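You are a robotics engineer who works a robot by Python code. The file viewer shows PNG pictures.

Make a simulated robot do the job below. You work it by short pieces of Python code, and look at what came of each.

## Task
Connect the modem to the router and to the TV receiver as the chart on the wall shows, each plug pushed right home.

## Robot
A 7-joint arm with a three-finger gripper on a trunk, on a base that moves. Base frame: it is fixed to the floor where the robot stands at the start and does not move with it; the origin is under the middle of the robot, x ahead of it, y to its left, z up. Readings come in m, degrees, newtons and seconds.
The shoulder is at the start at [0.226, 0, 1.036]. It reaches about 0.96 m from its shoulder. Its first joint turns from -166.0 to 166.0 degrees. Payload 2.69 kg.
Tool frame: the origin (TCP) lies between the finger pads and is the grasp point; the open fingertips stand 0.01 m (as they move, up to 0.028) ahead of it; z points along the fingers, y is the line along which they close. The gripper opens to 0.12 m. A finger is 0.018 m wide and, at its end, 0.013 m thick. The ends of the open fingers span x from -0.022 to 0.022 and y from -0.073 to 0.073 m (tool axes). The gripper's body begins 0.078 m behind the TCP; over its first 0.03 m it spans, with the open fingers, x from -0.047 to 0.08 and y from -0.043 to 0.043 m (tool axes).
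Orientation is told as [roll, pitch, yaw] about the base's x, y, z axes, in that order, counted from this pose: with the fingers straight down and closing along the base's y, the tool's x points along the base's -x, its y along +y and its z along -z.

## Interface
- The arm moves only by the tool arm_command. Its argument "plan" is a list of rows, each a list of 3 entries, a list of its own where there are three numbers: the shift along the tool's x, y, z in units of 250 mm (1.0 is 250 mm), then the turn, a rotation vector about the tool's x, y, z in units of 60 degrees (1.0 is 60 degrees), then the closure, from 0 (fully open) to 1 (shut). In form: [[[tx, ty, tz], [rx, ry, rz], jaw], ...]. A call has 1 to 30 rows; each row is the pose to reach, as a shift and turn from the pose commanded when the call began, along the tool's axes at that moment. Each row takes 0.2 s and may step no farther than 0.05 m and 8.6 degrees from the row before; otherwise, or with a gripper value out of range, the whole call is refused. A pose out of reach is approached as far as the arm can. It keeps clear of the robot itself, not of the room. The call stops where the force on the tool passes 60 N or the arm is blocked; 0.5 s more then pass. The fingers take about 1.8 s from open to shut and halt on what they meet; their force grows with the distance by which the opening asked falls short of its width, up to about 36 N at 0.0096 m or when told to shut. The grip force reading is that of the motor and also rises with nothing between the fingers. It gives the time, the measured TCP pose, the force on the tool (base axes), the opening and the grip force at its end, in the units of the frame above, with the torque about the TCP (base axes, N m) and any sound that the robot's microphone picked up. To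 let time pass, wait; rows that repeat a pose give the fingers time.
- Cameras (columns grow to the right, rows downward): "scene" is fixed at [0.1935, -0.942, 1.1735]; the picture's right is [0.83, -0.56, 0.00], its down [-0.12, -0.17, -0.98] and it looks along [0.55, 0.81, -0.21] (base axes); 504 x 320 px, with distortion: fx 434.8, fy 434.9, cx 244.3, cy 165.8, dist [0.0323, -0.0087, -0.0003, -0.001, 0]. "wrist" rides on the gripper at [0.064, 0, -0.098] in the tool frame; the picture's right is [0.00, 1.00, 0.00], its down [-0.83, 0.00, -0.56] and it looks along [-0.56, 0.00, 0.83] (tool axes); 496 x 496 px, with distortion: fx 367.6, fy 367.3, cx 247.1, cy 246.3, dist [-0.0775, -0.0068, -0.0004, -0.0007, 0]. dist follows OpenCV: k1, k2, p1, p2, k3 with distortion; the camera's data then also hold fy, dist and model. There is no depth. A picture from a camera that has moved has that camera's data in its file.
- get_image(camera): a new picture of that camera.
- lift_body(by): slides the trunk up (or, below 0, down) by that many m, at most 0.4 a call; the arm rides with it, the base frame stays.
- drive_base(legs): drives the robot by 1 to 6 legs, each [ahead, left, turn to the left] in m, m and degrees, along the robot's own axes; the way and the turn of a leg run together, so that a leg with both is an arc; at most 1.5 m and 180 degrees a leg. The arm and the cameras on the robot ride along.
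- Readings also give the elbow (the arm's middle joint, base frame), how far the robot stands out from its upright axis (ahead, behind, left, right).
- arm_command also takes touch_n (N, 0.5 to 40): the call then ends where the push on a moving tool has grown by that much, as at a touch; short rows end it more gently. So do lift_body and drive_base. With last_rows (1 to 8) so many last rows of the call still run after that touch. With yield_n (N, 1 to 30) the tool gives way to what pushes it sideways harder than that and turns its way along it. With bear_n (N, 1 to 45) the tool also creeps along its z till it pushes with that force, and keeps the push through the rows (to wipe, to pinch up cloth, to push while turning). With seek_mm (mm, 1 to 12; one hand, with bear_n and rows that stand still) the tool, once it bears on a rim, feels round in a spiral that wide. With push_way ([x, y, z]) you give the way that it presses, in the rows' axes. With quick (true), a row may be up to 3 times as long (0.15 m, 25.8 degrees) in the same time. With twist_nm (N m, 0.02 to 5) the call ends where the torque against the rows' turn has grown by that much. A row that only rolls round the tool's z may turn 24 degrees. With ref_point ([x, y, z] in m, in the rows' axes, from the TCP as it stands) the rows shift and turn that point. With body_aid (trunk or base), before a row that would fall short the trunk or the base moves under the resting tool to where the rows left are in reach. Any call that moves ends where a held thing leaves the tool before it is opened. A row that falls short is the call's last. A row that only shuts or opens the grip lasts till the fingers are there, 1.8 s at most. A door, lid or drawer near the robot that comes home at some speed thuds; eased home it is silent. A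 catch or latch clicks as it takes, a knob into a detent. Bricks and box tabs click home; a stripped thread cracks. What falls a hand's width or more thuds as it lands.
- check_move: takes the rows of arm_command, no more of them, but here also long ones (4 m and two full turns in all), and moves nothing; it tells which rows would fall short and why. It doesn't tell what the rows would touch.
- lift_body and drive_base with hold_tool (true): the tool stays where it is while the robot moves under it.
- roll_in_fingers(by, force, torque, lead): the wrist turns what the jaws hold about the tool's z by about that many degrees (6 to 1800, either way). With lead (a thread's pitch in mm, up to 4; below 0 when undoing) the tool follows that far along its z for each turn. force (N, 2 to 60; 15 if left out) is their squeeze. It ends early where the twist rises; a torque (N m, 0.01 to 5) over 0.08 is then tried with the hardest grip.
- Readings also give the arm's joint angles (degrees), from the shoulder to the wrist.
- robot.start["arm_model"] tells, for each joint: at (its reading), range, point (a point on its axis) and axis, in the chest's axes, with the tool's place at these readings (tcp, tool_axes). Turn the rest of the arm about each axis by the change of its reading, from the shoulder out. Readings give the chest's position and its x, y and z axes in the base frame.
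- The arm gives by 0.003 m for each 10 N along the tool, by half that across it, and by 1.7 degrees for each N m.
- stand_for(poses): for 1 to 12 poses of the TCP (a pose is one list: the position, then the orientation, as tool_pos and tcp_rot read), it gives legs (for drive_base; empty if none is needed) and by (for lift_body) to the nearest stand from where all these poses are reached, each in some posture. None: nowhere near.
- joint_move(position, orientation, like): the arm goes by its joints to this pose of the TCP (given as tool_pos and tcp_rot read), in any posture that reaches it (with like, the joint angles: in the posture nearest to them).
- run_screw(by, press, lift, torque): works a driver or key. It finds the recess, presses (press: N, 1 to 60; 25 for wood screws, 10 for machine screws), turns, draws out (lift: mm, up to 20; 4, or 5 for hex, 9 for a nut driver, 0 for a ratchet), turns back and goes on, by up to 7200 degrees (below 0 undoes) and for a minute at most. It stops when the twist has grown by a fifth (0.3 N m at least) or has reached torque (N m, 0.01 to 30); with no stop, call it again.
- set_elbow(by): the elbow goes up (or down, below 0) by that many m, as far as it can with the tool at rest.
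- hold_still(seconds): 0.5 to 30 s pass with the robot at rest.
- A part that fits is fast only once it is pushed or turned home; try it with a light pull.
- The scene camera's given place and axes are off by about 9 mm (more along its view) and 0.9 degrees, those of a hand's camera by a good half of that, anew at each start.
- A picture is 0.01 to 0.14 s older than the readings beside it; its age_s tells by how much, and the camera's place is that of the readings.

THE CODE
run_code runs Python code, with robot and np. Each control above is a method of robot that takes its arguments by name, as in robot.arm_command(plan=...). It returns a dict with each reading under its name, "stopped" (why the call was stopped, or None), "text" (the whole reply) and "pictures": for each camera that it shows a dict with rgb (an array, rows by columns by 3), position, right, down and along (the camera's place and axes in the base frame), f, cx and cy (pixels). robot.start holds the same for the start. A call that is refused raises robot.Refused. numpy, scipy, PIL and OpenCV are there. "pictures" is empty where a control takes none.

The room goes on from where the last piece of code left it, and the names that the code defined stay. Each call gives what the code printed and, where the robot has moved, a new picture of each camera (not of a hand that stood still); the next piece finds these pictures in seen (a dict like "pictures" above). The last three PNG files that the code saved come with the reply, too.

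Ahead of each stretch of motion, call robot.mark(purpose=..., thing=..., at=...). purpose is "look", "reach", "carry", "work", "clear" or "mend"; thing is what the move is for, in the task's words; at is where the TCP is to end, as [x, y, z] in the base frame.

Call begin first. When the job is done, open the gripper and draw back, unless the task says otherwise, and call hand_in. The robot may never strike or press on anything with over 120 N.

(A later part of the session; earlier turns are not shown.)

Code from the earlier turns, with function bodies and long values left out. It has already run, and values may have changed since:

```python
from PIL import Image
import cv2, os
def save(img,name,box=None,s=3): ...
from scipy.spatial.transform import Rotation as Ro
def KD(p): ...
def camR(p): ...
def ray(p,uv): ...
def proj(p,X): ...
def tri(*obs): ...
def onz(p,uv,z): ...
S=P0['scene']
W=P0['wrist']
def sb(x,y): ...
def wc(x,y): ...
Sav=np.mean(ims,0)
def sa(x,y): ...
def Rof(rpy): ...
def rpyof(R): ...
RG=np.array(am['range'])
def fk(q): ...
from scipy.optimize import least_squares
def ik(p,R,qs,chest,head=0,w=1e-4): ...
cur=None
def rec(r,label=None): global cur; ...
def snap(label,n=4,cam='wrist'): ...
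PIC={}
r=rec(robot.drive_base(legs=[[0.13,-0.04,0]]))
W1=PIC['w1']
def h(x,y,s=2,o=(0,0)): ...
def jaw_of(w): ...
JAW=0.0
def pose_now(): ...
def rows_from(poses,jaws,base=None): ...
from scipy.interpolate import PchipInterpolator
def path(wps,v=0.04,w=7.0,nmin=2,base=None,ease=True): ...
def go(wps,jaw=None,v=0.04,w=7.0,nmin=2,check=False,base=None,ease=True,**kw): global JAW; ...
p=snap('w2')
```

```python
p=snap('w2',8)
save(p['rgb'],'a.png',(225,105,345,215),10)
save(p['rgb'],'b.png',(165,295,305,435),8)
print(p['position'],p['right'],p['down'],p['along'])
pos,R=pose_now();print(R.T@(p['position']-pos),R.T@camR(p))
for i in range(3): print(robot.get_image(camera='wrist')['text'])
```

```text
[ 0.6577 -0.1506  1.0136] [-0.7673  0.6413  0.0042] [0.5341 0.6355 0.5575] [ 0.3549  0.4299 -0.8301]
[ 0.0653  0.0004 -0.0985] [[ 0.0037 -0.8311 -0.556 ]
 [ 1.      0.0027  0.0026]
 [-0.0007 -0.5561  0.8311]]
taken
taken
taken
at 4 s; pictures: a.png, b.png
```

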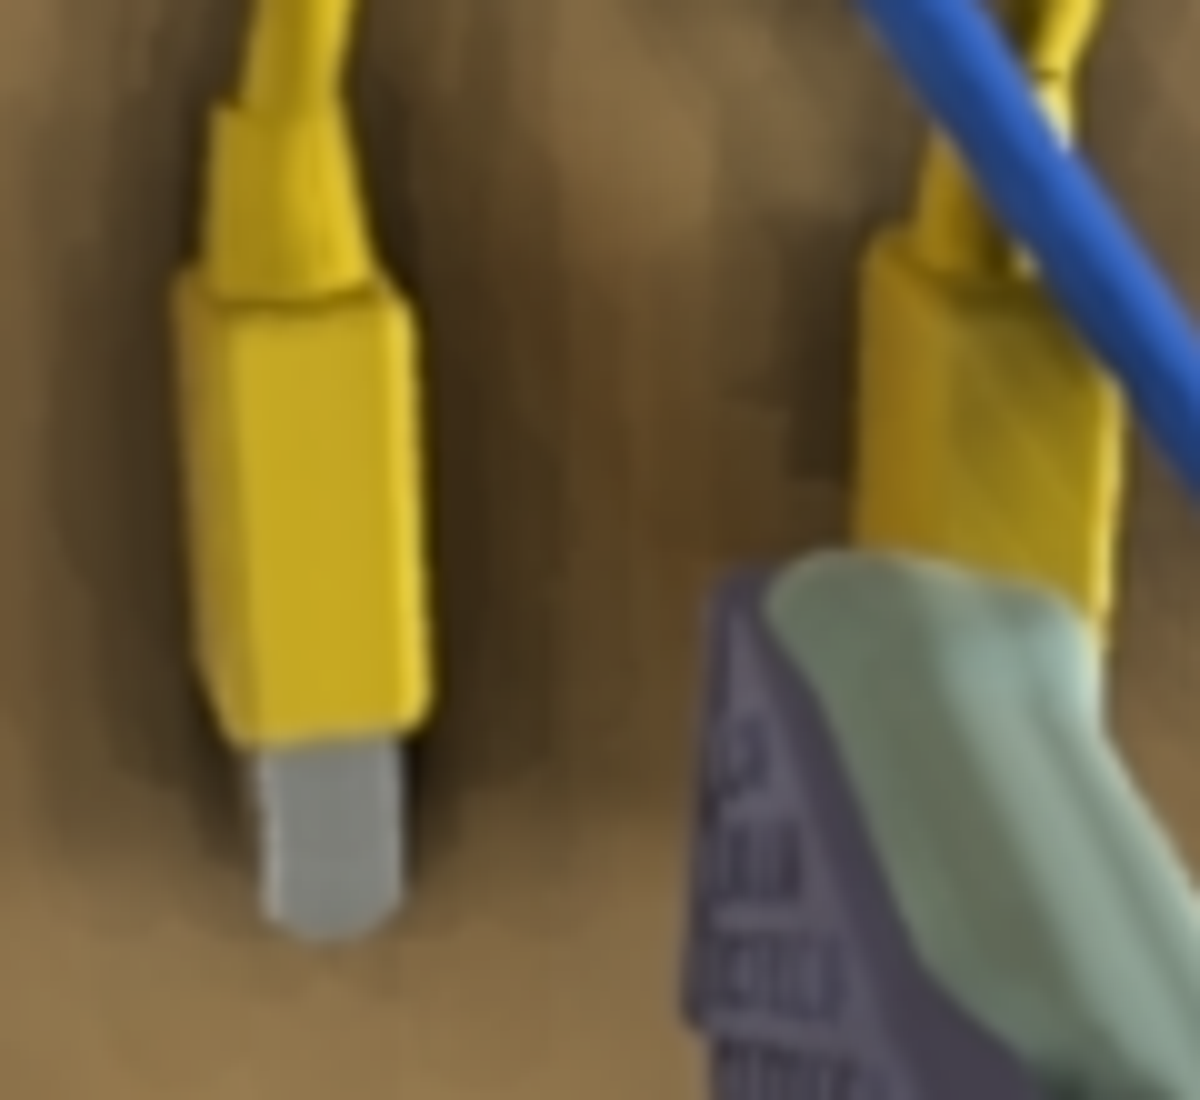

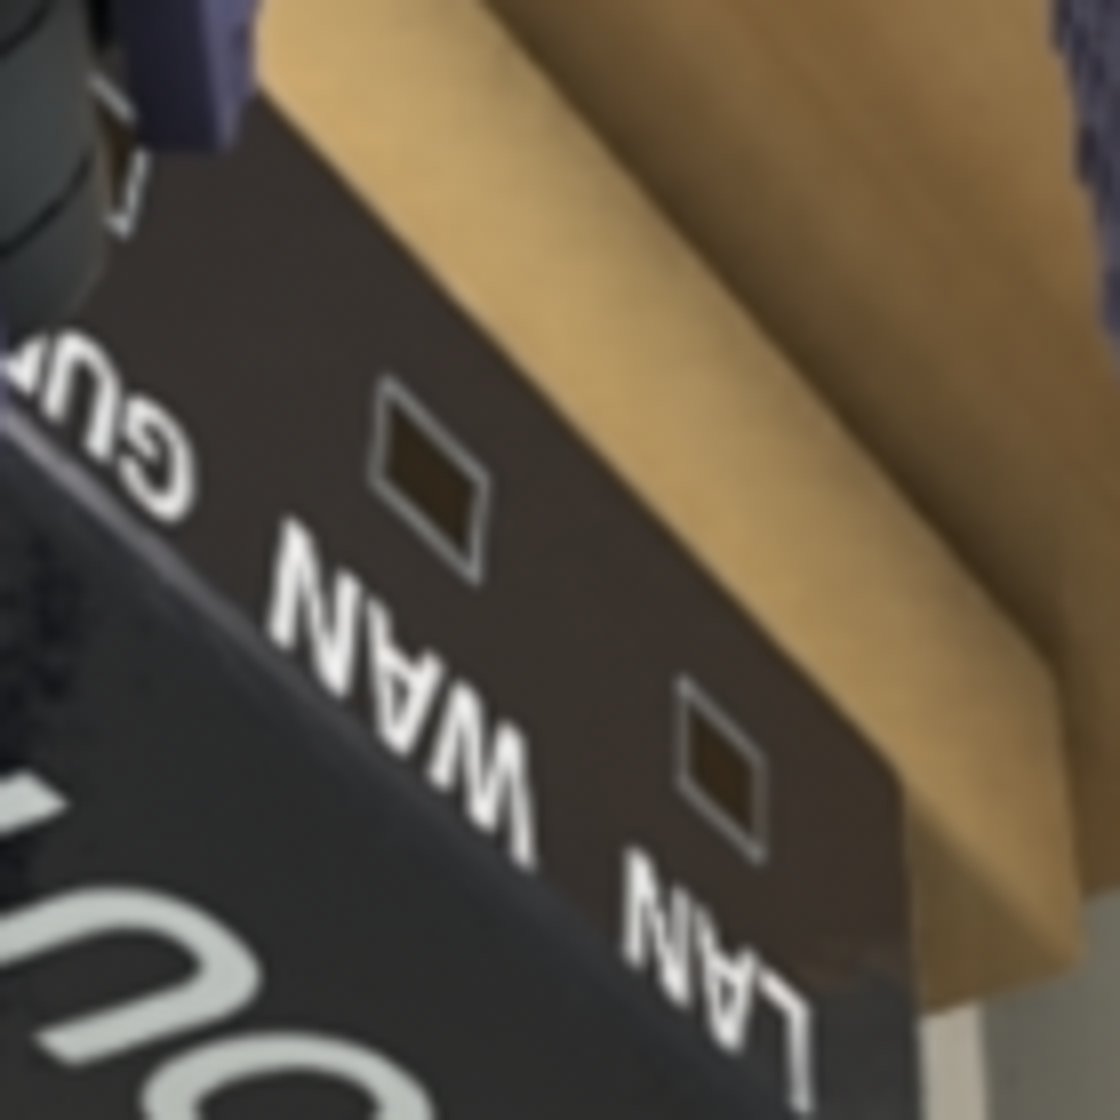

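```python
W2=PIC['w2']
for k in('w0','w1','w2'):
    p=PIC[k];R=Rof(p['tcp_rot']);print(k,R.T@(p['position']-p['tool_pos']),Ro.from_matrix(R.T@camR(p)).as_euler('xyz',degrees=True))
def b2(x,y): return h(x,y,8,(165,295))
def a2(x,y): return h(x,y,10,(225,105))
X,e=tri((W,wc(530,788)),(W1,h(293,467)),(W2,b2(431,477)));print('wan',X,e)
X2,e=tri((W,wc(667,804)),(W1,h(373.5,480)),(W2,b2(722,768)));print('lan',X2,e)
print(tri((W,wc(925,790)),(W1,h(521,483)),(W2,b2(1080,968))),tri((W,wc(928,714)),(W1,h(521,448)),(W2,b2(1053,665))))
def onplane(p,uv,X0,n):
    o,d=ray(p,uv);return o+d*((X0-o)@n)/(d@n)
a=np.radians(-8.3);NN=np.array([np.cos(a),np.sin(a),0]);TT=np.array([-np.sin(a),np.cos(a),0])
for uv in [(385,375),(492,472),(480,585),(368,478),(392,400),(477,477),(470,555),(384,474)]:
    Y=onplane(W2,b2(*uv),X,NN)-X;print(round(Y@TT*1000,1),round(Y[2]*1000,1))
def a1(x,y): return h(x,y,12,(55,90))
print('B top corners: FL',tri((W1,a1(440,750)),(W2,a2(240,748))),'FR',tri((W1,a1(500,665)),(W2,a2(428,715))),'BL',tri((W1,a1(205,595)),(W2,a2(225,315))),'BR',tri((W1,a1(265,505)),(W2,a2(412,305))))
print('tip',tri((W1,a1(598,785)),(W2,a2(335,940))))
```

```text
w0 [ 0.0654 -0.0001 -0.0987] [-33.8741  -0.0469  89.6353]
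w1 [ 0.0641 -0.0015 -0.0978] [-33.8306  -0.0006  89.7468]
w2 [ 0.0653  0.0004 -0.0985] [-33.7832   0.0373  89.7889]
wan [ 0.7898 -0.0204  0.8611] [0.0009, 0.0009, 0.0006]
lan [0.7966 0.0236 0.8616] [0.001, 0.0017, 0.0009]
(array([0.8136, 0.1062, 0.8367]), [0.0013, 0.0023, 0.0015]) (array([0.8124, 0.1065, 0.7981]), [0.0007, 0.0017, 0.0017])
-6.4 -6.2
8.8 -7.3
8.0 4.6
-7.3 4.7
-5.2 -4.5
6.8 -5.3
6.4 2.7
-5.4 3.0
B top corners: FL (array([ 0.7133, -0.0827,  0.8142]), [0.0011, 0.0011]) FR (array([ 0.705 , -0.0763,  0.8122]), [0.0021, 0.0021]) BL (array([ 0.6984, -0.1024,  0.8125]), [0.0017, 0.0017]) BR (array([ 0.6905, -0.0957,  0.8109]), [0.0019, 0.0019])
tip (array([ 0.7172, -0.069 ,  0.8131]), [0.0011, 0.0011])
at 4 s; pictures: none, as the robot has not moved
```

```python
S2=snap('s2',16,'scene')
def zoom(img,box,s,gain=1.0,gam=1.0):
    a=np.asarray(img,float)[box[1]:box[3],box[0]:box[2]]
    a=np.clip(255*(np.clip(a*gain/255,0,1))**gam,0,255).astype(np.uint8)
    return cv2.resize(a,None,fx=s,fy=s,interpolation=cv2.INTER_LANCZOS4)
Image.fromarray(zoom(S2['rgb'],(215,270,265,305),24,1.5,0.9)).save('a.png')
Image.fromarray(zoom(S2['rgb'],(190,222,228,248),30,1.4,0.9)).save('b.png')
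Image.fromarray(zoom(W2['rgb'],(236,160,278,206),22,1.4,0.8)).save('c.png')
```

```text
at 4 s; pictures: a.png, b.png, c.png
```

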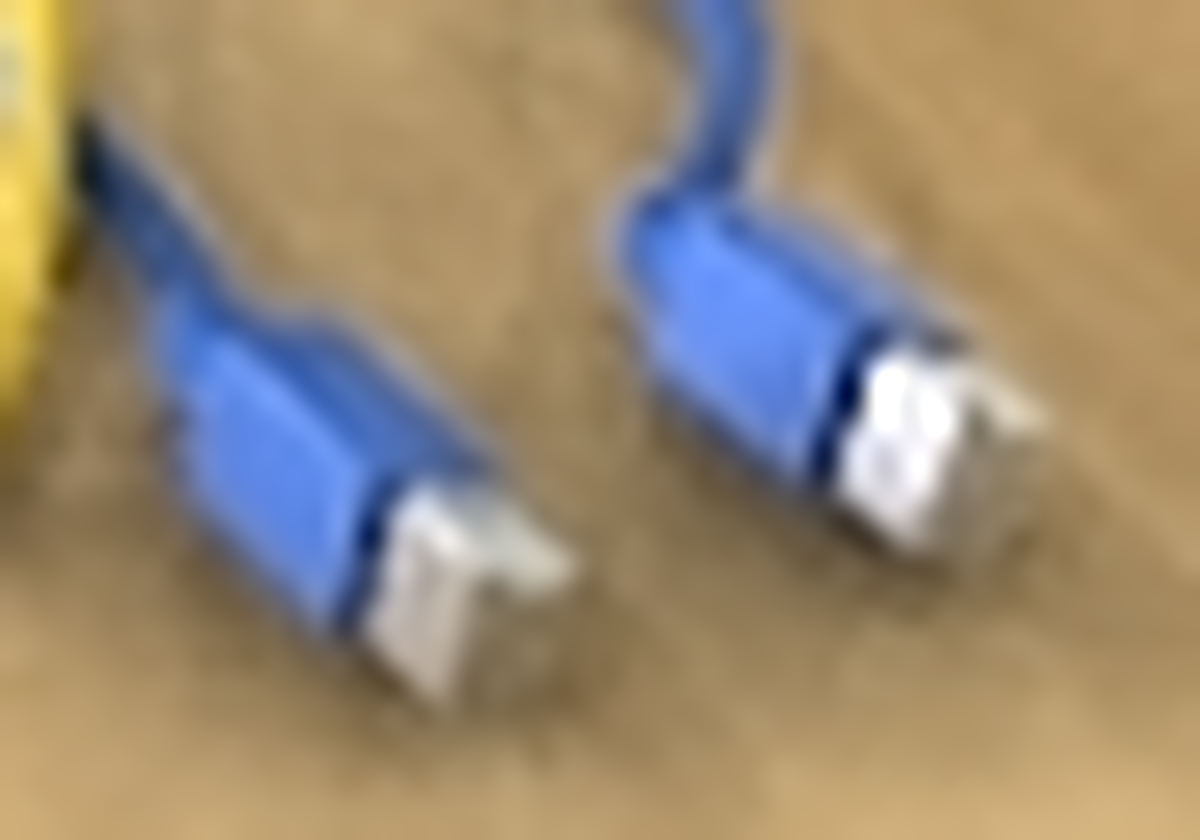

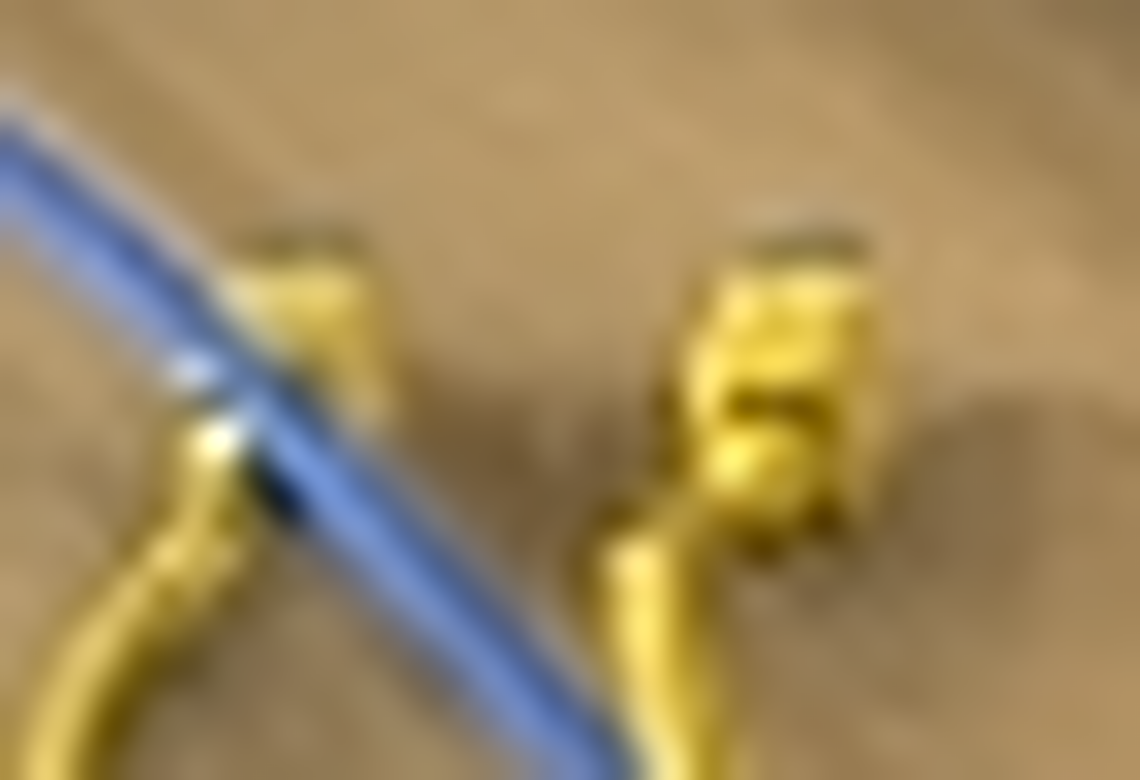

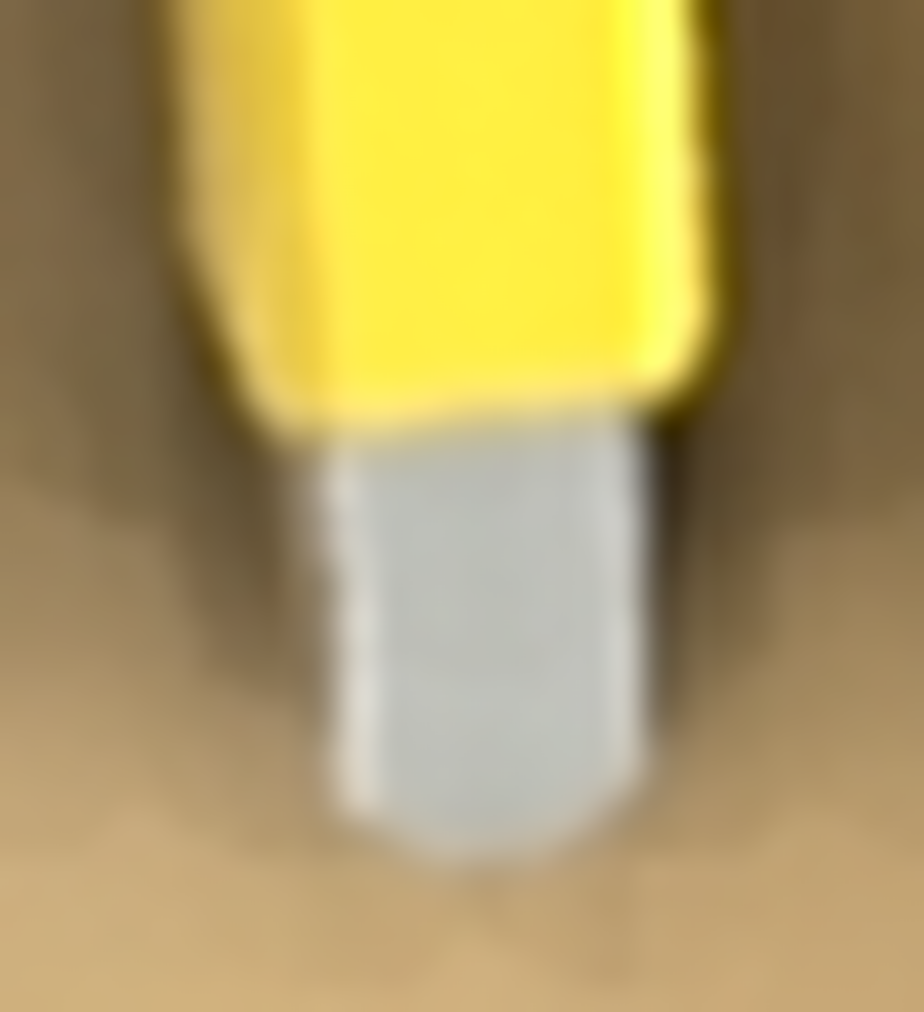

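```python
def overlay(p,box,s,pts=(),lines=(),gain=1.0,gam=1.0):
    a=zoom(p['rgb'],box,s,gain,gam).copy()
    def f(X): 
        uv=proj(p,X); return ((uv-np.array(box[:2])+0.5)*s).round().astype(int)
    for L in lines:
        q=f(np.array(L)); cv2.polylines(a,[q.reshape(-1,1,2)],False,(255,0,0),1,cv2.LINE_AA)
    if len(pts):
        for q in f(np.array(pts)): cv2.circle(a,tuple(int(v) for v in q),3,(0,255,0),1,cv2.LINE_AA)
    return Image.fromarray(a)
def grid(pos,R,ax):
    Ls=[]
    for z in np.arange(-0.3,0.041,0.02):
        Ls.append([pos+R[:,2]*z+R[:,ax]*t for t in(-0.08,0.08)])
    for t in np.arange(-0.08,0.081,0.04):
        Ls.append([pos+R[:,2]*z+R[:,ax]*t for z in(-0.3,0.04)])
    return Ls
pos,R=pose_now()
overlay(S2,(160,55,280,225),7,[pos],grid(pos,R,1),1.3,0.8).save('a.png')
overlay(dict(S,rgb=Sav),(40,0,160,125),8,[W['tool_pos']],grid(W['tool_pos'],Rof(W['tcp_rot']),0),1.3,0.8).save('b.png')
```

```text
at 4 s; pictures: a.png, b.png
```

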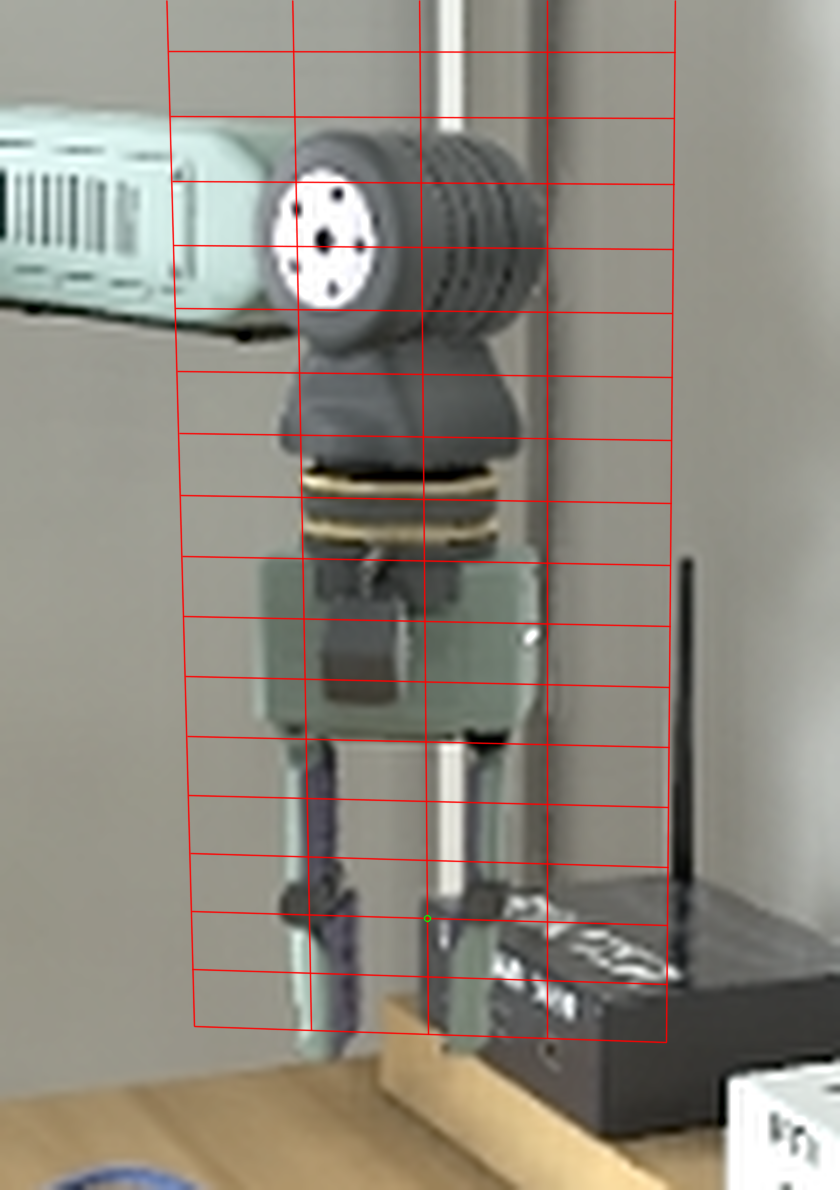

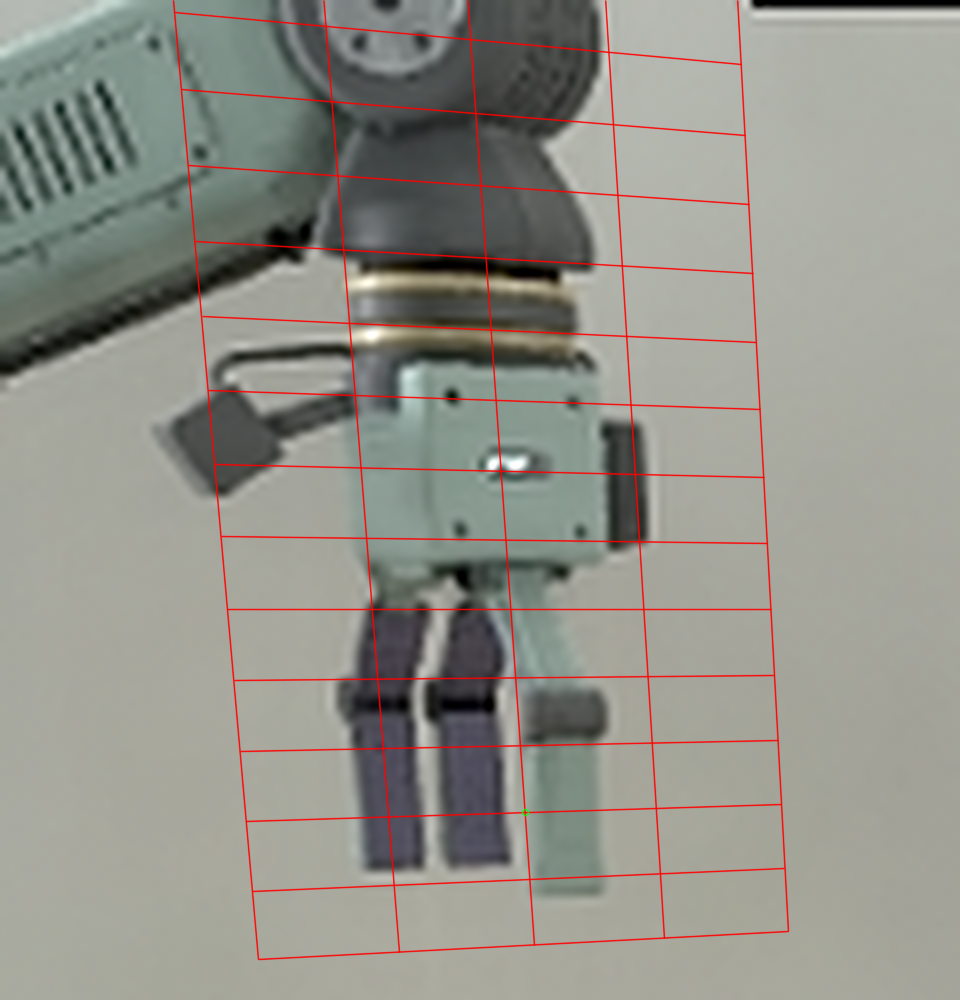

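```python
ZZ=np.array([0,0,1.])
def toolR(f,u,th):
    t=np.radians(th);f=np.array(f,float);u=np.array(u,float)
    z=f*np.sin(t)-u*np.cos(t);x=-f*np.cos(t)-u*np.sin(t)
    return np.array([x,np.cross(z,x),z]).T
CH=np.array(cur['chest position']);print(CH,cur['chest axes'])
PORT=dict(wan=np.array([0.790,-0.0204,0.861]),iptv=np.array([0.759,-0.233,0.861]),net=np.array([0.744,-0.333,0.861]),tv=np.array([0.708,-0.58,0.861]))
qn=np.array(cur['joint angles'])
def follow(q,poses,show=True):
    for p,R in poses:
        q,e=ik(p,R,q,CH,0,w=3e-3)
    return q,e
from scipy.spatial.transform import Slerp
def seg(p0,Ra,p1,Rb,n=12):
    sl=Slerp([0,1],Ro.from_matrix([Ra,Rb]))
    return [(p0+(p1-p0)*t,sl(t).as_matrix()) for t in np.linspace(0,1,n+1)[1:]]
pos,R=pose_now()
for k,X in PORT.items():
    for side in(1,-1):
        Rt=toolR(NN,side*TT,18);pt=X-NN*0.025-Rt[:,2]*0.024
        q,e=follow(qn,seg(pos,R,pt,Rt))
        pts=fk(q)[2]
        print(k,side,q.round(0),round(e,3),'elbow',(pts[3]+CH).round(2),'wrist',(pts[5]+CH).round(2))
```

```text
[ 0.2547 -0.039   1.0347] [[1.0, 0.0015, 0.0002], [-0.0015, 1.0, -0.0001], [-0.0002, 0.0001, 1.0]]
wan 1 [-93.  40.  78. 106.  50.  83. 160.] 0.0 elbow [0.37 0.2  0.77] wrist [0.72 0.24 0.86]
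wan -1 [  4. 121. 147. 125.  95. 115.  93.] 0.015 elbow [ 0.68 -0.08  1.19] wrist [ 0.65 -0.25  0.88]
iptv 1 [-92.  38. 101. 127.  67.  54. 151.] 0.0 elbow [0.38 0.18 0.75] wrist [0.69 0.03 0.86]
iptv -1 [ 31. 119. 147. 104.  77. 115. 100.] 0.043 elbow [ 0.63 -0.23  1.18] wrist [ 0.61 -0.44  0.89]
net 1 [-77.  43. 106. 130.  78.  34. 143.] 0.0 elbow [0.44 0.18 0.76] wrist [ 0.68 -0.07  0.86]
net -1 [ 41. 116. 147.  91.  75. 115. 106.] 0.072 elbow [ 0.6  -0.27  1.17] wrist [ 0.59 -0.52  0.91]
tv 1 [-23.  48.  94. 117. 164.  18.  57.] 0.0 elbow [0.61 0.03 0.79] wrist [ 0.64 -0.32  0.86]
tv -1 [ 74.  79. 147.   2. 109. 115. 161.] 0.129 elbow [ 0.43 -0.38  0.94] wrist [ 0.54 -0.72  0.88]
at 4 s; pictures: none, as the robot has not moved
```

```python
SH=CH+np.array([0.1,0,0])
def ik_el(p,R,el,qs):
    pl=np.array(p)-CH
    def f(q):
        a,B,pts=fk(q); return np.r_[a-pl,0.3*Ro.from_matrix(B@R.T).as_rotvec(),0.3*(pts[3]+CH-el)]
    r=least_squares(f,qs,method='lm')
    q=(r.x+180)%360-180
    return q,np.linalg.norm(r.fun[:6])
def elbow_at(p,R,sw):
    w=np.array(p)-R[:,2]*0.2354;d=w-SH;L=np.linalg.norm(d);a=d/L
    up=ZZ-a*(a@ZZ);up/=np.linalg.norm(up);le=np.cross(up,a)
    rr=np.sqrt(max(0.362**2-L*L/4,0));s=np.radians(sw)
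    return SH+d/2+rr*(np.cos(s)*up+np.sin(s)*le)
for k,side in[('tv',1),('net',1),('iptv',1),('wan',1),('wan',-1),('iptv',-1),('net',-1)]:
    X=PORT[k];Rt=toolR(NN,side*TT,18);pt=X-NN*0.025-Rt[:,2]*0.024
    q,e=follow(qn,seg(pos,R,pt,Rt));print(k,side)
    for sw in(100,80,60,40,20,0,-20,-40):
        el=elbow_at(pt,Rt,sw);q,e=ik_el(pt,Rt,el,q)
        print('   ',sw,q.round(0),el.round(2),'OK' if np.all((q>RG[:,0])&(q<RG[:,1])) else '',round(e,3))
```

```text
tv 1
    100 [ -19.   70.  106.  117. -145.   22.  -11.] [0.68 0.04 0.9 ] OK 0.0
    80 [ -13.   86.  115.  117. -131.   34.  -38.] [0.71 0.01 0.99] OK 0.0
    60 [  -4.  101.  126.  117. -129.   47.  -55.] [ 0.71 -0.04  1.08] OK 0.0
    40 [   8.  113.  140.  117. -131.   60.  -69.] [ 0.69 -0.11  1.15] OK 0.0
    20 [  25.  122.  158.  117. -136.   72.  -81.] [ 0.64 -0.19  1.2 ]  0.0
    0 [  45.  125.  180.  117. -144.   83.  -95.] [ 0.58 -0.26  1.21]  0.0
    -20 [  65.  122. -158.  117. -154.   92. -109.] [ 0.5  -0.33  1.2 ]  0.0
    -40 [  81.  113. -140.  117. -166.   98. -125.] [ 0.43 -0.37  1.15]  0.0
net 1
    100 [ -66.   70.  113.  130.   12.   11. -162.] [0.52 0.25 0.9 ] OK 0.0
    80 [-57.  87. 120. 130. -60.  20. -97.] [0.57 0.25 1.  ] OK 0.0
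    60 [-47. 102. 129. 130. -80.  37. -84.] [0.62 0.2  1.09] OK 0.0
    40 [-34. 114. 142. 130. -90.  55. -82.] [0.65 0.13 1.16] OK 0.0
    20 [-16. 123. 159. 130. -98.  73. -83.] [0.66 0.03 1.21]  0.0
    0 [   6.  127.  180.  130. -106.   91.  -87.] [ 0.66 -0.07  1.22]  0.0
    -20 [  28.  123. -159.  130. -115.  108.  -93.] [ 0.64 -0.18  1.21]  0.0
    -40 [  46.  114. -142.  130. -129.  123. -104.] [ 0.61 -0.27  1.16]  0.0
iptv 1
    100 [ -81.   70.  111.  127.   22.   29. -173.] [0.44 0.29 0.9 ]  0.0
    80 [ -73.   86.  118.  127.  -20.   29. -136.] [0.49 0.3  1.  ] OK 0.0
    60 [ -63.  101.  128.  127.  -50.   40. -109.] [0.54 0.27 1.08] OK 0.0
    40 [-50. 114. 141. 127. -68.  55. -97.] [0.59 0.21 1.16] OK 0.0
    20 [-32. 123. 159. 127. -79.  72. -91.] [0.63 0.12 1.21]  0.0
    0 [ -11.  127. -180.  127.  -89.   90.  -90.] [0.66 0.02 1.22]  0.0
    -20 [  10.  123. -159.  127.  -98.  108.  -91.] [ 0.67 -0.08  1.21]  0.0
    -40 [  28.  114. -141.  127. -109.  125.  -95.] [ 0.66 -0.18  1.16]  0.0
wan 1
    100 [ -94.   70.  101.  106.   20.   66. -175.] [0.37 0.3  0.9 ]  0.0
    80 [ -89.   85.  112.  106.    0.   63. -157.] [0.39 0.32 0.99] OK 0.0
    60 [ -81.   99.  125.  106.  -19.   65. -140.] [0.44 0.31 1.07] OK 0.0
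    40 [ -70.  111.  140.  106.  -37.   73. -125.] [0.49 0.28 1.14] OK 0.0
    20 [ -55.  119.  159.  106.  -51.   84. -113.] [0.55 0.23 1.18]  0.0
    0 [ -37.  122. -180.  106.  -64.   98. -105.] [0.61 0.16 1.2 ]  0.0
    -20 [ -19.  119. -159.  106.  -74.  112.  -99.] [0.66 0.08 1.18]  0.0
    -40 [  -4.  111. -140.  106.  -85.  128.  -96.] [0.7  0.01 1.14]  0.0
wan -1
    100 [ -32.   70.  109.  124. -163.  159.  169.] [0.66 0.11 0.9 ]  0.0
    80 [-25.  86. 117. 124. 144. 156. 122.] [0.69 0.08 0.99]  0.0
    60 [-16. 101. 127. 124. 115. 142. 101.] [0.71 0.03 1.08]  0.0
    40 [ -3. 114. 141. 124. 101. 126.  93.] [ 0.7  -0.04  1.16]  0.0
    20 [ 14. 123. 158. 124.  90. 108.  91.] [ 0.66 -0.13  1.2 ]  0.0
    0 [ 35. 126. 180. 124.  81.  90.  93.] [ 0.61 -0.22  1.22]  0.0
    -20 [  56.  123. -158.  124.   71.   73.   97.] [ 0.54 -0.3   1.2 ]  0.0
    -40 [  74.  114. -141.  124.   58.   57.  105.] [ 0.47 -0.36  1.16] OK 0.0
iptv -1
    100 [  6.  70.  98.  97. 174. 168. 152.] [ 0.69 -0.11  0.91]  0.0
    80 [ 10.  85. 111.  97. 117. 159. 107.] [ 0.7  -0.13  0.99]  0.0
    60 [ 17.  98. 124.  97.  96. 145.  98.] [ 0.69 -0.17  1.06]  0.0
    40 [ 27. 109. 140.  97.  83. 130.  99.] [ 0.65 -0.22  1.13]  0.0
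    20 [ 41. 117. 159.  97.  71. 115. 103.] [ 0.6  -0.27  1.17]  0.0
    0 [ 58. 120. 180.  97.  60. 101. 109.] [ 0.53 -0.32  1.18]  0.0
    -20 [  75.  117. -159.   97.   48.   89.  118.] [ 0.46 -0.36  1.17]  0.0
    -40 [  89.  109. -140.   97.   33.   79.  129.] [ 0.39 -0.39  1.13] OK 0.0
net -1
    100 [ 24.  71.  93.  78. 171. 165. 152.] [ 0.65 -0.21  0.91]  0.0
    80 [ 26.  83. 108.  78. 124. 158. 119.] [ 0.66 -0.23  0.98]  0.0
    60 [ 31.  94. 124.  78.  99. 146. 109.] [ 0.65 -0.25  1.04]  0.0
    40 [ 40. 104. 141.  78.  83. 134. 108.] [ 0.61 -0.28  1.09]  0.0
    20 [ 51. 110. 160.  78.  70. 122. 112.] [ 0.56 -0.32  1.13]  0.0
    0 [ 64. 112. 180.  78.  57. 110. 118.] [ 0.5  -0.35  1.14]  0.0
    -20 [  78.  110. -160.   78.   44.  101.  127.] [ 0.44 -0.38  1.13]  0.0
    -40 [  89.  104. -141.   78.   29.   93.  137.] [ 0.38 -0.4   1.09] OK 0.0
at 4 s; pictures: none, as the robot has not moved
```

```python
def ticks(p,box,s,gain=1.0,gam=1.0,step=5,pts=(),lines=()):
    a=np.array(overlay(p,box,s,pts,lines,gain,gam))
    for u in range((box[0]//step+1)*step,box[2],step):
        x=int((u-box[0]+0.5)*s);cv2.line(a,(x,0),(x,8),(255,255,0),1)
        if u%(2*step)==0: cv2.putText(a,str(u),(x-14,22),0,0.45,(255,255,0),1,cv2.LINE_AA)
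    for v in range((box[1]//step+1)*step,box[3],step):
        y=int((v-box[1]+0.5)*s);cv2.line(a,(0,y),(8,y),(255,255,0),1)
        if v%(2*step)==0: cv2.putText(a,str(v),(10,y+5),0,0.45,(255,255,0),1,cv2.LINE_AA)
    return Image.fromarray(a)
ticks(W2,(165,150,345,350),6,1.5,0.8).save('a.png')
ticks(W1,(396,175,496,400),5,1.4,0.8).save('b.png')
ticks(W,(0,205,100,365),6,1.4,0.8).save('c.png')
```

```text
at 4 s; pictures: a.png, b.png, c.png
```

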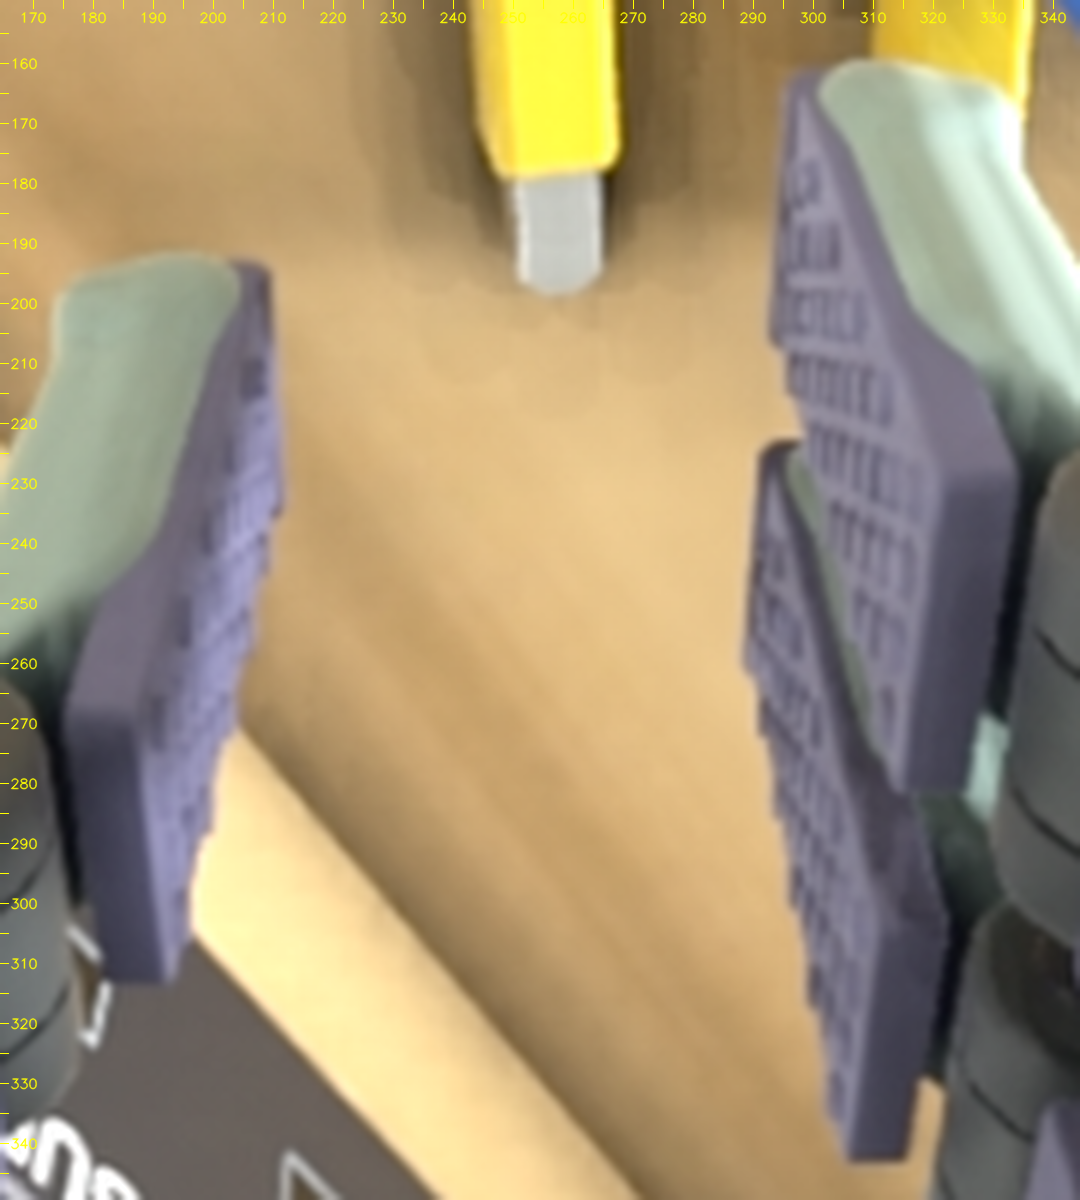

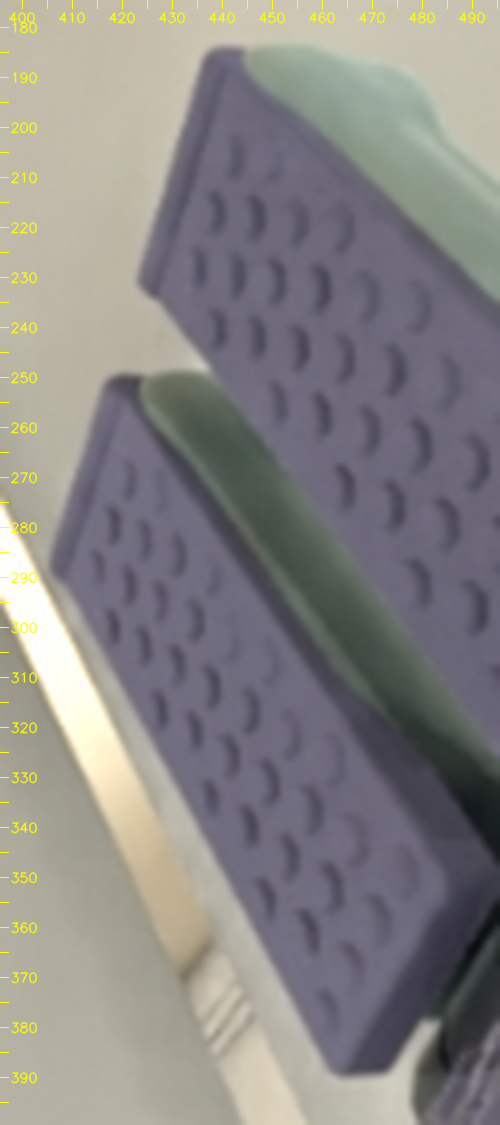

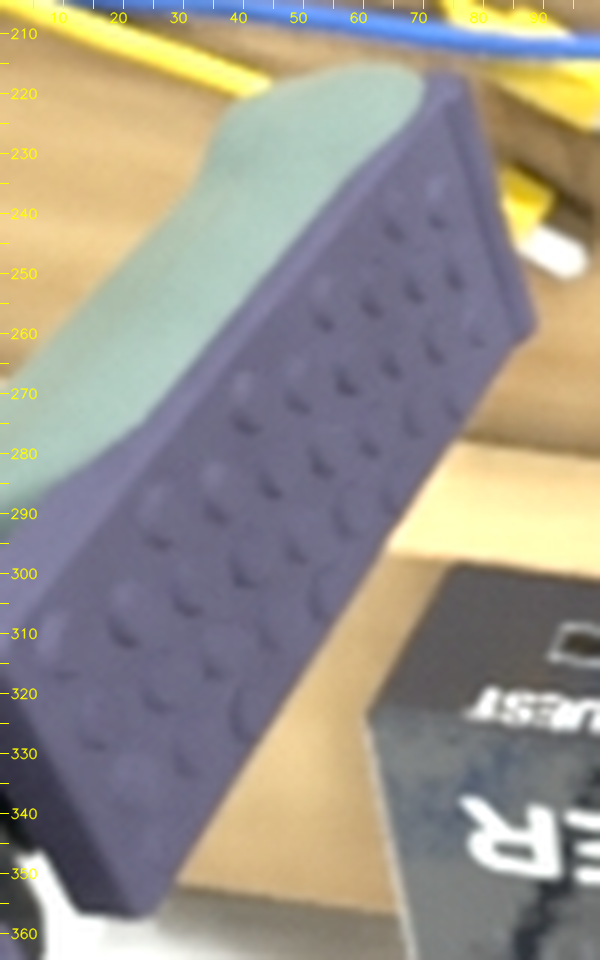

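```python
TC=np.array([0.064,0,-0.098]);ang=np.radians(33.8)
RC=np.array([[0,1,0],[-np.cos(ang),0,-np.sin(ang)],[-np.sin(ang),0,np.cos(ang)]]).T  # cam->tool (nominal)
KW,DW=KD(W)
def pc(Xc,K=KW,D=DW): return cv2.projectPoints(np.atleast_2d(Xc).astype(float),np.zeros(3),np.zeros(3),K,D)[0][:,0]
FING=[(0.1202,[(0.022,1,(436.5,184.5)),(0.004,1,(423,232)),(-0.004,1,(416.7,250)),(-0.022,1,(405.2,288.5)),(0.009,-1,(77.3,216.8)),(-0.009,-1,(89.5,259))]),
      (0.0315,[(0.022,1,(295.5,161.5)),(0.004,1,(292.5,206)),(-0.004,1,(290.7,223.5)),(-0.022,1,(288.3,260)),(0.009,-1,(209.6,193.3)),(-0.009,-1,(211.7,234.5))])]
def fres(x):
    Rc=RC@Ro.from_rotvec(x[3:6]).as_matrix();tc=TC+RC@x[:3];out=[]
    for i,(w,L) in enumerate(FING):
        for xx,s,uv in L:
            X=np.array([xx-np.sign(xx)*0,s*(w/2+x[8]),x[6+i]])
            out+=list(pc((X-tc)@Rc)[0]-uv)
    return np.r_[np.array(out)/1.0,x[:3]/0.003,x[3:6]/np.radians(0.35),(x[6]-0.010)/0.0007,x[8]/0.0007]
r=least_squares(fres,np.r_[np.zeros(6),0.01,0.025,0]);print(r.x[:3],np.degrees(r.x[3:6]),r.x[6:]);print(r.fun.round(1))
print(TC+RC@r.x[:3])
```

```text
[-0.0012 -0.0043 -0.0039] [ 0.1447 -0.1482 -0.3347] [0.01   0.0285 0.0001]
[ 0.2 -0.2 -0.4 -0.6  0.2  0.2 -0.3 -0.3 -0.3  0.2 -0.5  0.4  0.3  0.1
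 -0.1 -0.1  0.3  0.2 -0.2  0.2  0.4  0.4  0.5 -0.6 -0.4 -1.4 -1.3  0.4
 -0.4 -1.   0.1  0.2]
[ 0.0698 -0.0012 -0.0988]
at 4 s; pictures: none, as the robot has not moved
```

```python
CAL=r.x.copy()
def corr(p,cal=None,d=np.zeros(6)):
    cal=CAL if cal is None else cal
    Rr=camR(p);Rt=Ro.from_rotvec(d[3:]).as_matrix()@Rr@Ro.from_rotvec(cal[3:6]).as_matrix()
    q=dict(p);q['position']=np.array(p['position'])+Rr@cal[:3]+d[:3];q['right'],q['down'],q['along']=Rt.T;return q
OBS={'wan':{'w0':wc(530,788),'w1':h(293,467),'w2':b2(431,477)},'lan':{'w0':wc(667,804),'w1':h(373.5,480),'w2':b2(722,768)},
     'shT':{'w0':wc(925,790),'w1':h(521,483),'w2':b2(1080,968)},'shB':{'w0':wc(928,714),'w1':h(521,448),'w2':b2(1053,665)}}
C={k:corr(PIC[k]) for k in('w0','w1','w2')}
for k,o in OBS.items(): print(k,tri(*[(C[a],uv) for a,uv in o.items()]))
print('B top corners: FL',tri((C['w1'],a1(440,750)),(C['w2'],a2(240,748))),'FR',tri((C['w1'],a1(500,665)),(C['w2'],a2(428,715))),'BL',tri((C['w1'],a1(205,595)),(C['w2'],a2(225,315))),'BR',tri((C['w1'],a1(265,505)),(C['w2'],a2(412,305))))
print('tip',tri((C['w1'],a1(598,785)),(C['w2'],a2(335,940)),(C['w0'],h(510,850,14,(60,190)))))
def plugR(head,pitch,roll):
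    # columns: forward, left, up (up = long side of the section at roll 0)
    return Ro.from_euler('ZYX',[head,-pitch,-roll],degrees=True).as_matrix()
def boxl(c,R,x0,x1,wy,wz):
    v=lambda a,b,d:c+R@np.array([a,b*wy/2,d*wz/2])
    L=[[v(a,-1,-1),v(a,1,-1),v(a,1,1),v(a,-1,1),v(a,-1,-1)] for a in(x0,x1)]
    return L+[[v(x0,b,d),v(x1,b,d)] for b in(-1,1) for d in(-1,1)]
DIM=dict(L=0.026,w=0.011,h=0.015,nl=0.014,nw=0.008,nh=0.0117)
def plugl(c,R): return boxl(c,R,-DIM['L'],0,DIM['w'],DIM['h'])+boxl(c,R,0,DIM['nl'],DIM['nw'],DIM['nh'])
```

```text
wan (array([ 0.7873, -0.0241,  0.8587]), [0.0011, 0.0015, 0.0011])
lan (array([0.794 , 0.0204, 0.8589]), [0.0013, 0.0012, 0.0008])
shT (array([0.8109, 0.1039, 0.8333]), [0.0015, 0.0016, 0.0004])
shB (array([0.8097, 0.104 , 0.7942]), [0.0007, 0.0008, 0.0002])
B top corners: FL (array([ 0.7103, -0.0878,  0.8109]), [0.0003, 0.0003]) FR (array([ 0.7019, -0.0814,  0.8087]), [0.0007, 0.0007]) BL (array([ 0.6954, -0.1079,  0.8089]), [0.0003, 0.0003]) BR (array([ 0.6874, -0.1011,  0.8072]), [0.0005, 0.0005])
tip (array([ 0.7149, -0.0733,  0.8095]), [0.0011, 0.0004, 0.0015])
at 4 s; pictures: none, as the robot has not moved
```

```python
DIM.update(L=0.026,w=0.0115,h=0.015)
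RB=plugR(52.5,4,-12);top=np.array([0.7061,-0.0846,0.8098]);cB=top-RB[:,2]*0.0075
print(cB,RB)
ims=[overlay(C['w2'],(230,105,285,210),9,(),plugl(cB,RB)),overlay(C['w1'],(60,115,115,165),12,(),plugl(cB,RB))]
def cat(ims,name):
    Wd=sum(i.width for i in ims);H=max(i.height for i in ims);o=Image.new('RGB',(Wd,H));x=0
    for i in ims:o.paste(i,(x,0));x+=i.width
    o.save(name)
cat(ims,'a.png')
```

```text
[ 0.7052 -0.0832  0.8025] [[ 0.6073 -0.7848  0.1234]
 [ 0.7914  0.584  -0.1807]
 [ 0.0698  0.2074  0.9758]]
at 4 s; pictures: a.png
```

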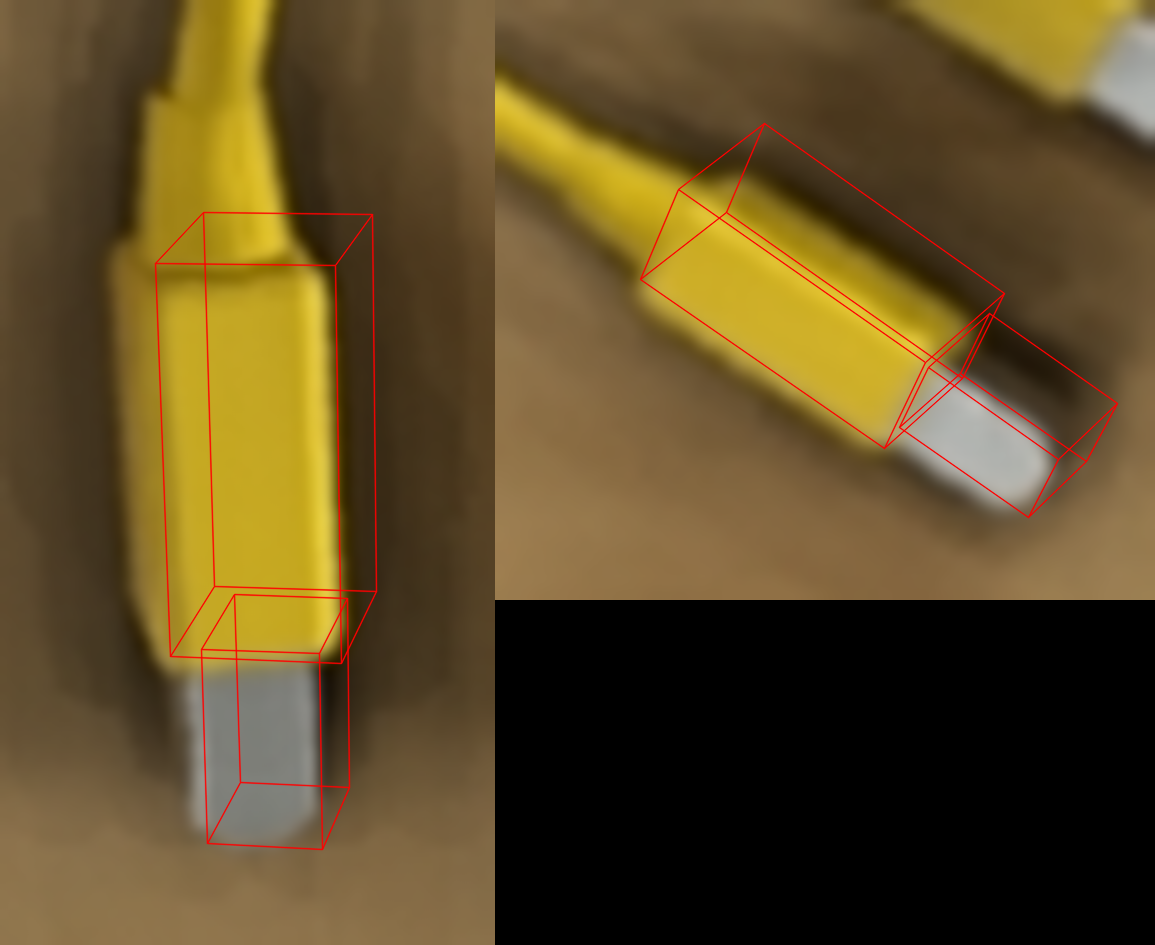

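```python
def fitplug(obs,x0,free=False,prior=None):
    # obs: (pic,(a,b,d,part),uv)
    def f(x):
        R=plugR(*x[3:6]);L,w,hh=(x[6:9] if free else (DIM['L'],DIM['w'],DIM['h']));out=[]
        for p,loc,uv in obs:
            a,b,d=loc[:3]
            X=np.array([-L*a,b*w/2,d*hh/2]) if len(loc)==3 else np.array([a,b,d])
            out+=list(proj(p,x[:3]+R@X)[0]-uv)
        if prior: out+=list(prior(x))
        return np.array(out)
    r=least_squares(f,x0,x_scale=[1e-3]*3+[1]*3+([1e-3]*3 if free else []));return r.x,r.fun
o2=lambda x,y:h(x,y,9,(230,105));o1=lambda x,y:h(x-495,y,12,(60,115))
obs=[(C['w2'],(0,-1,1),o2(165,675)),(C['w2'],(0,1,1),o2(345,650)),(C['w2'],(1,-1,1),o2(155,283)),(C['w2'],(1,1,1),o2(330,272)),(C['w2'],(1,-1,-1),o2(106,243)),(C['w2'],(0,-1,-1),o2(128,600)),
(C['w1'],(0,-1,1),o1(880,455)),(C['w1'],(0,1,1),o1(935,365)),(C['w1'],(1,-1,1),o1(635,295)),(C['w1'],(1,1,1),o1(690,205)),(C['w1'],(1,1,-1),o1(738,173)),(C['w1'],(0,1,-1),o1(975,330))]
x,f=fitplug(obs,np.r_[cB,52,4,12,0.026,0.0115,0.015],True);print(x,f.round(1))
DIM.update(L=x[6],w=x[7],h=x[8]);cB=x[:3];RB=plugR(*x[3:6])
cat([overlay(C['w2'],(230,105,285,210),9,(),plugl(cB,RB)),overlay(C['w1'],(60,115,115,165),12,(),plugl(cB,RB))],'a.png')
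```

```text
[ 0.7075 -0.0852  0.8031 53.1005  1.826  11.7564  0.0253  0.0115  0.0137] [ 0.5 -0.3 -0.7  0.2 -0.5  0.8  0.   0.   0.3 -0.6  0.1  0.2 -0.4  0.2
  0.1 -0.8 -0.4  0.2  0.1 -1.1  0.2  0.3  0.2  0.5]
at 4 s; pictures: a.png
```

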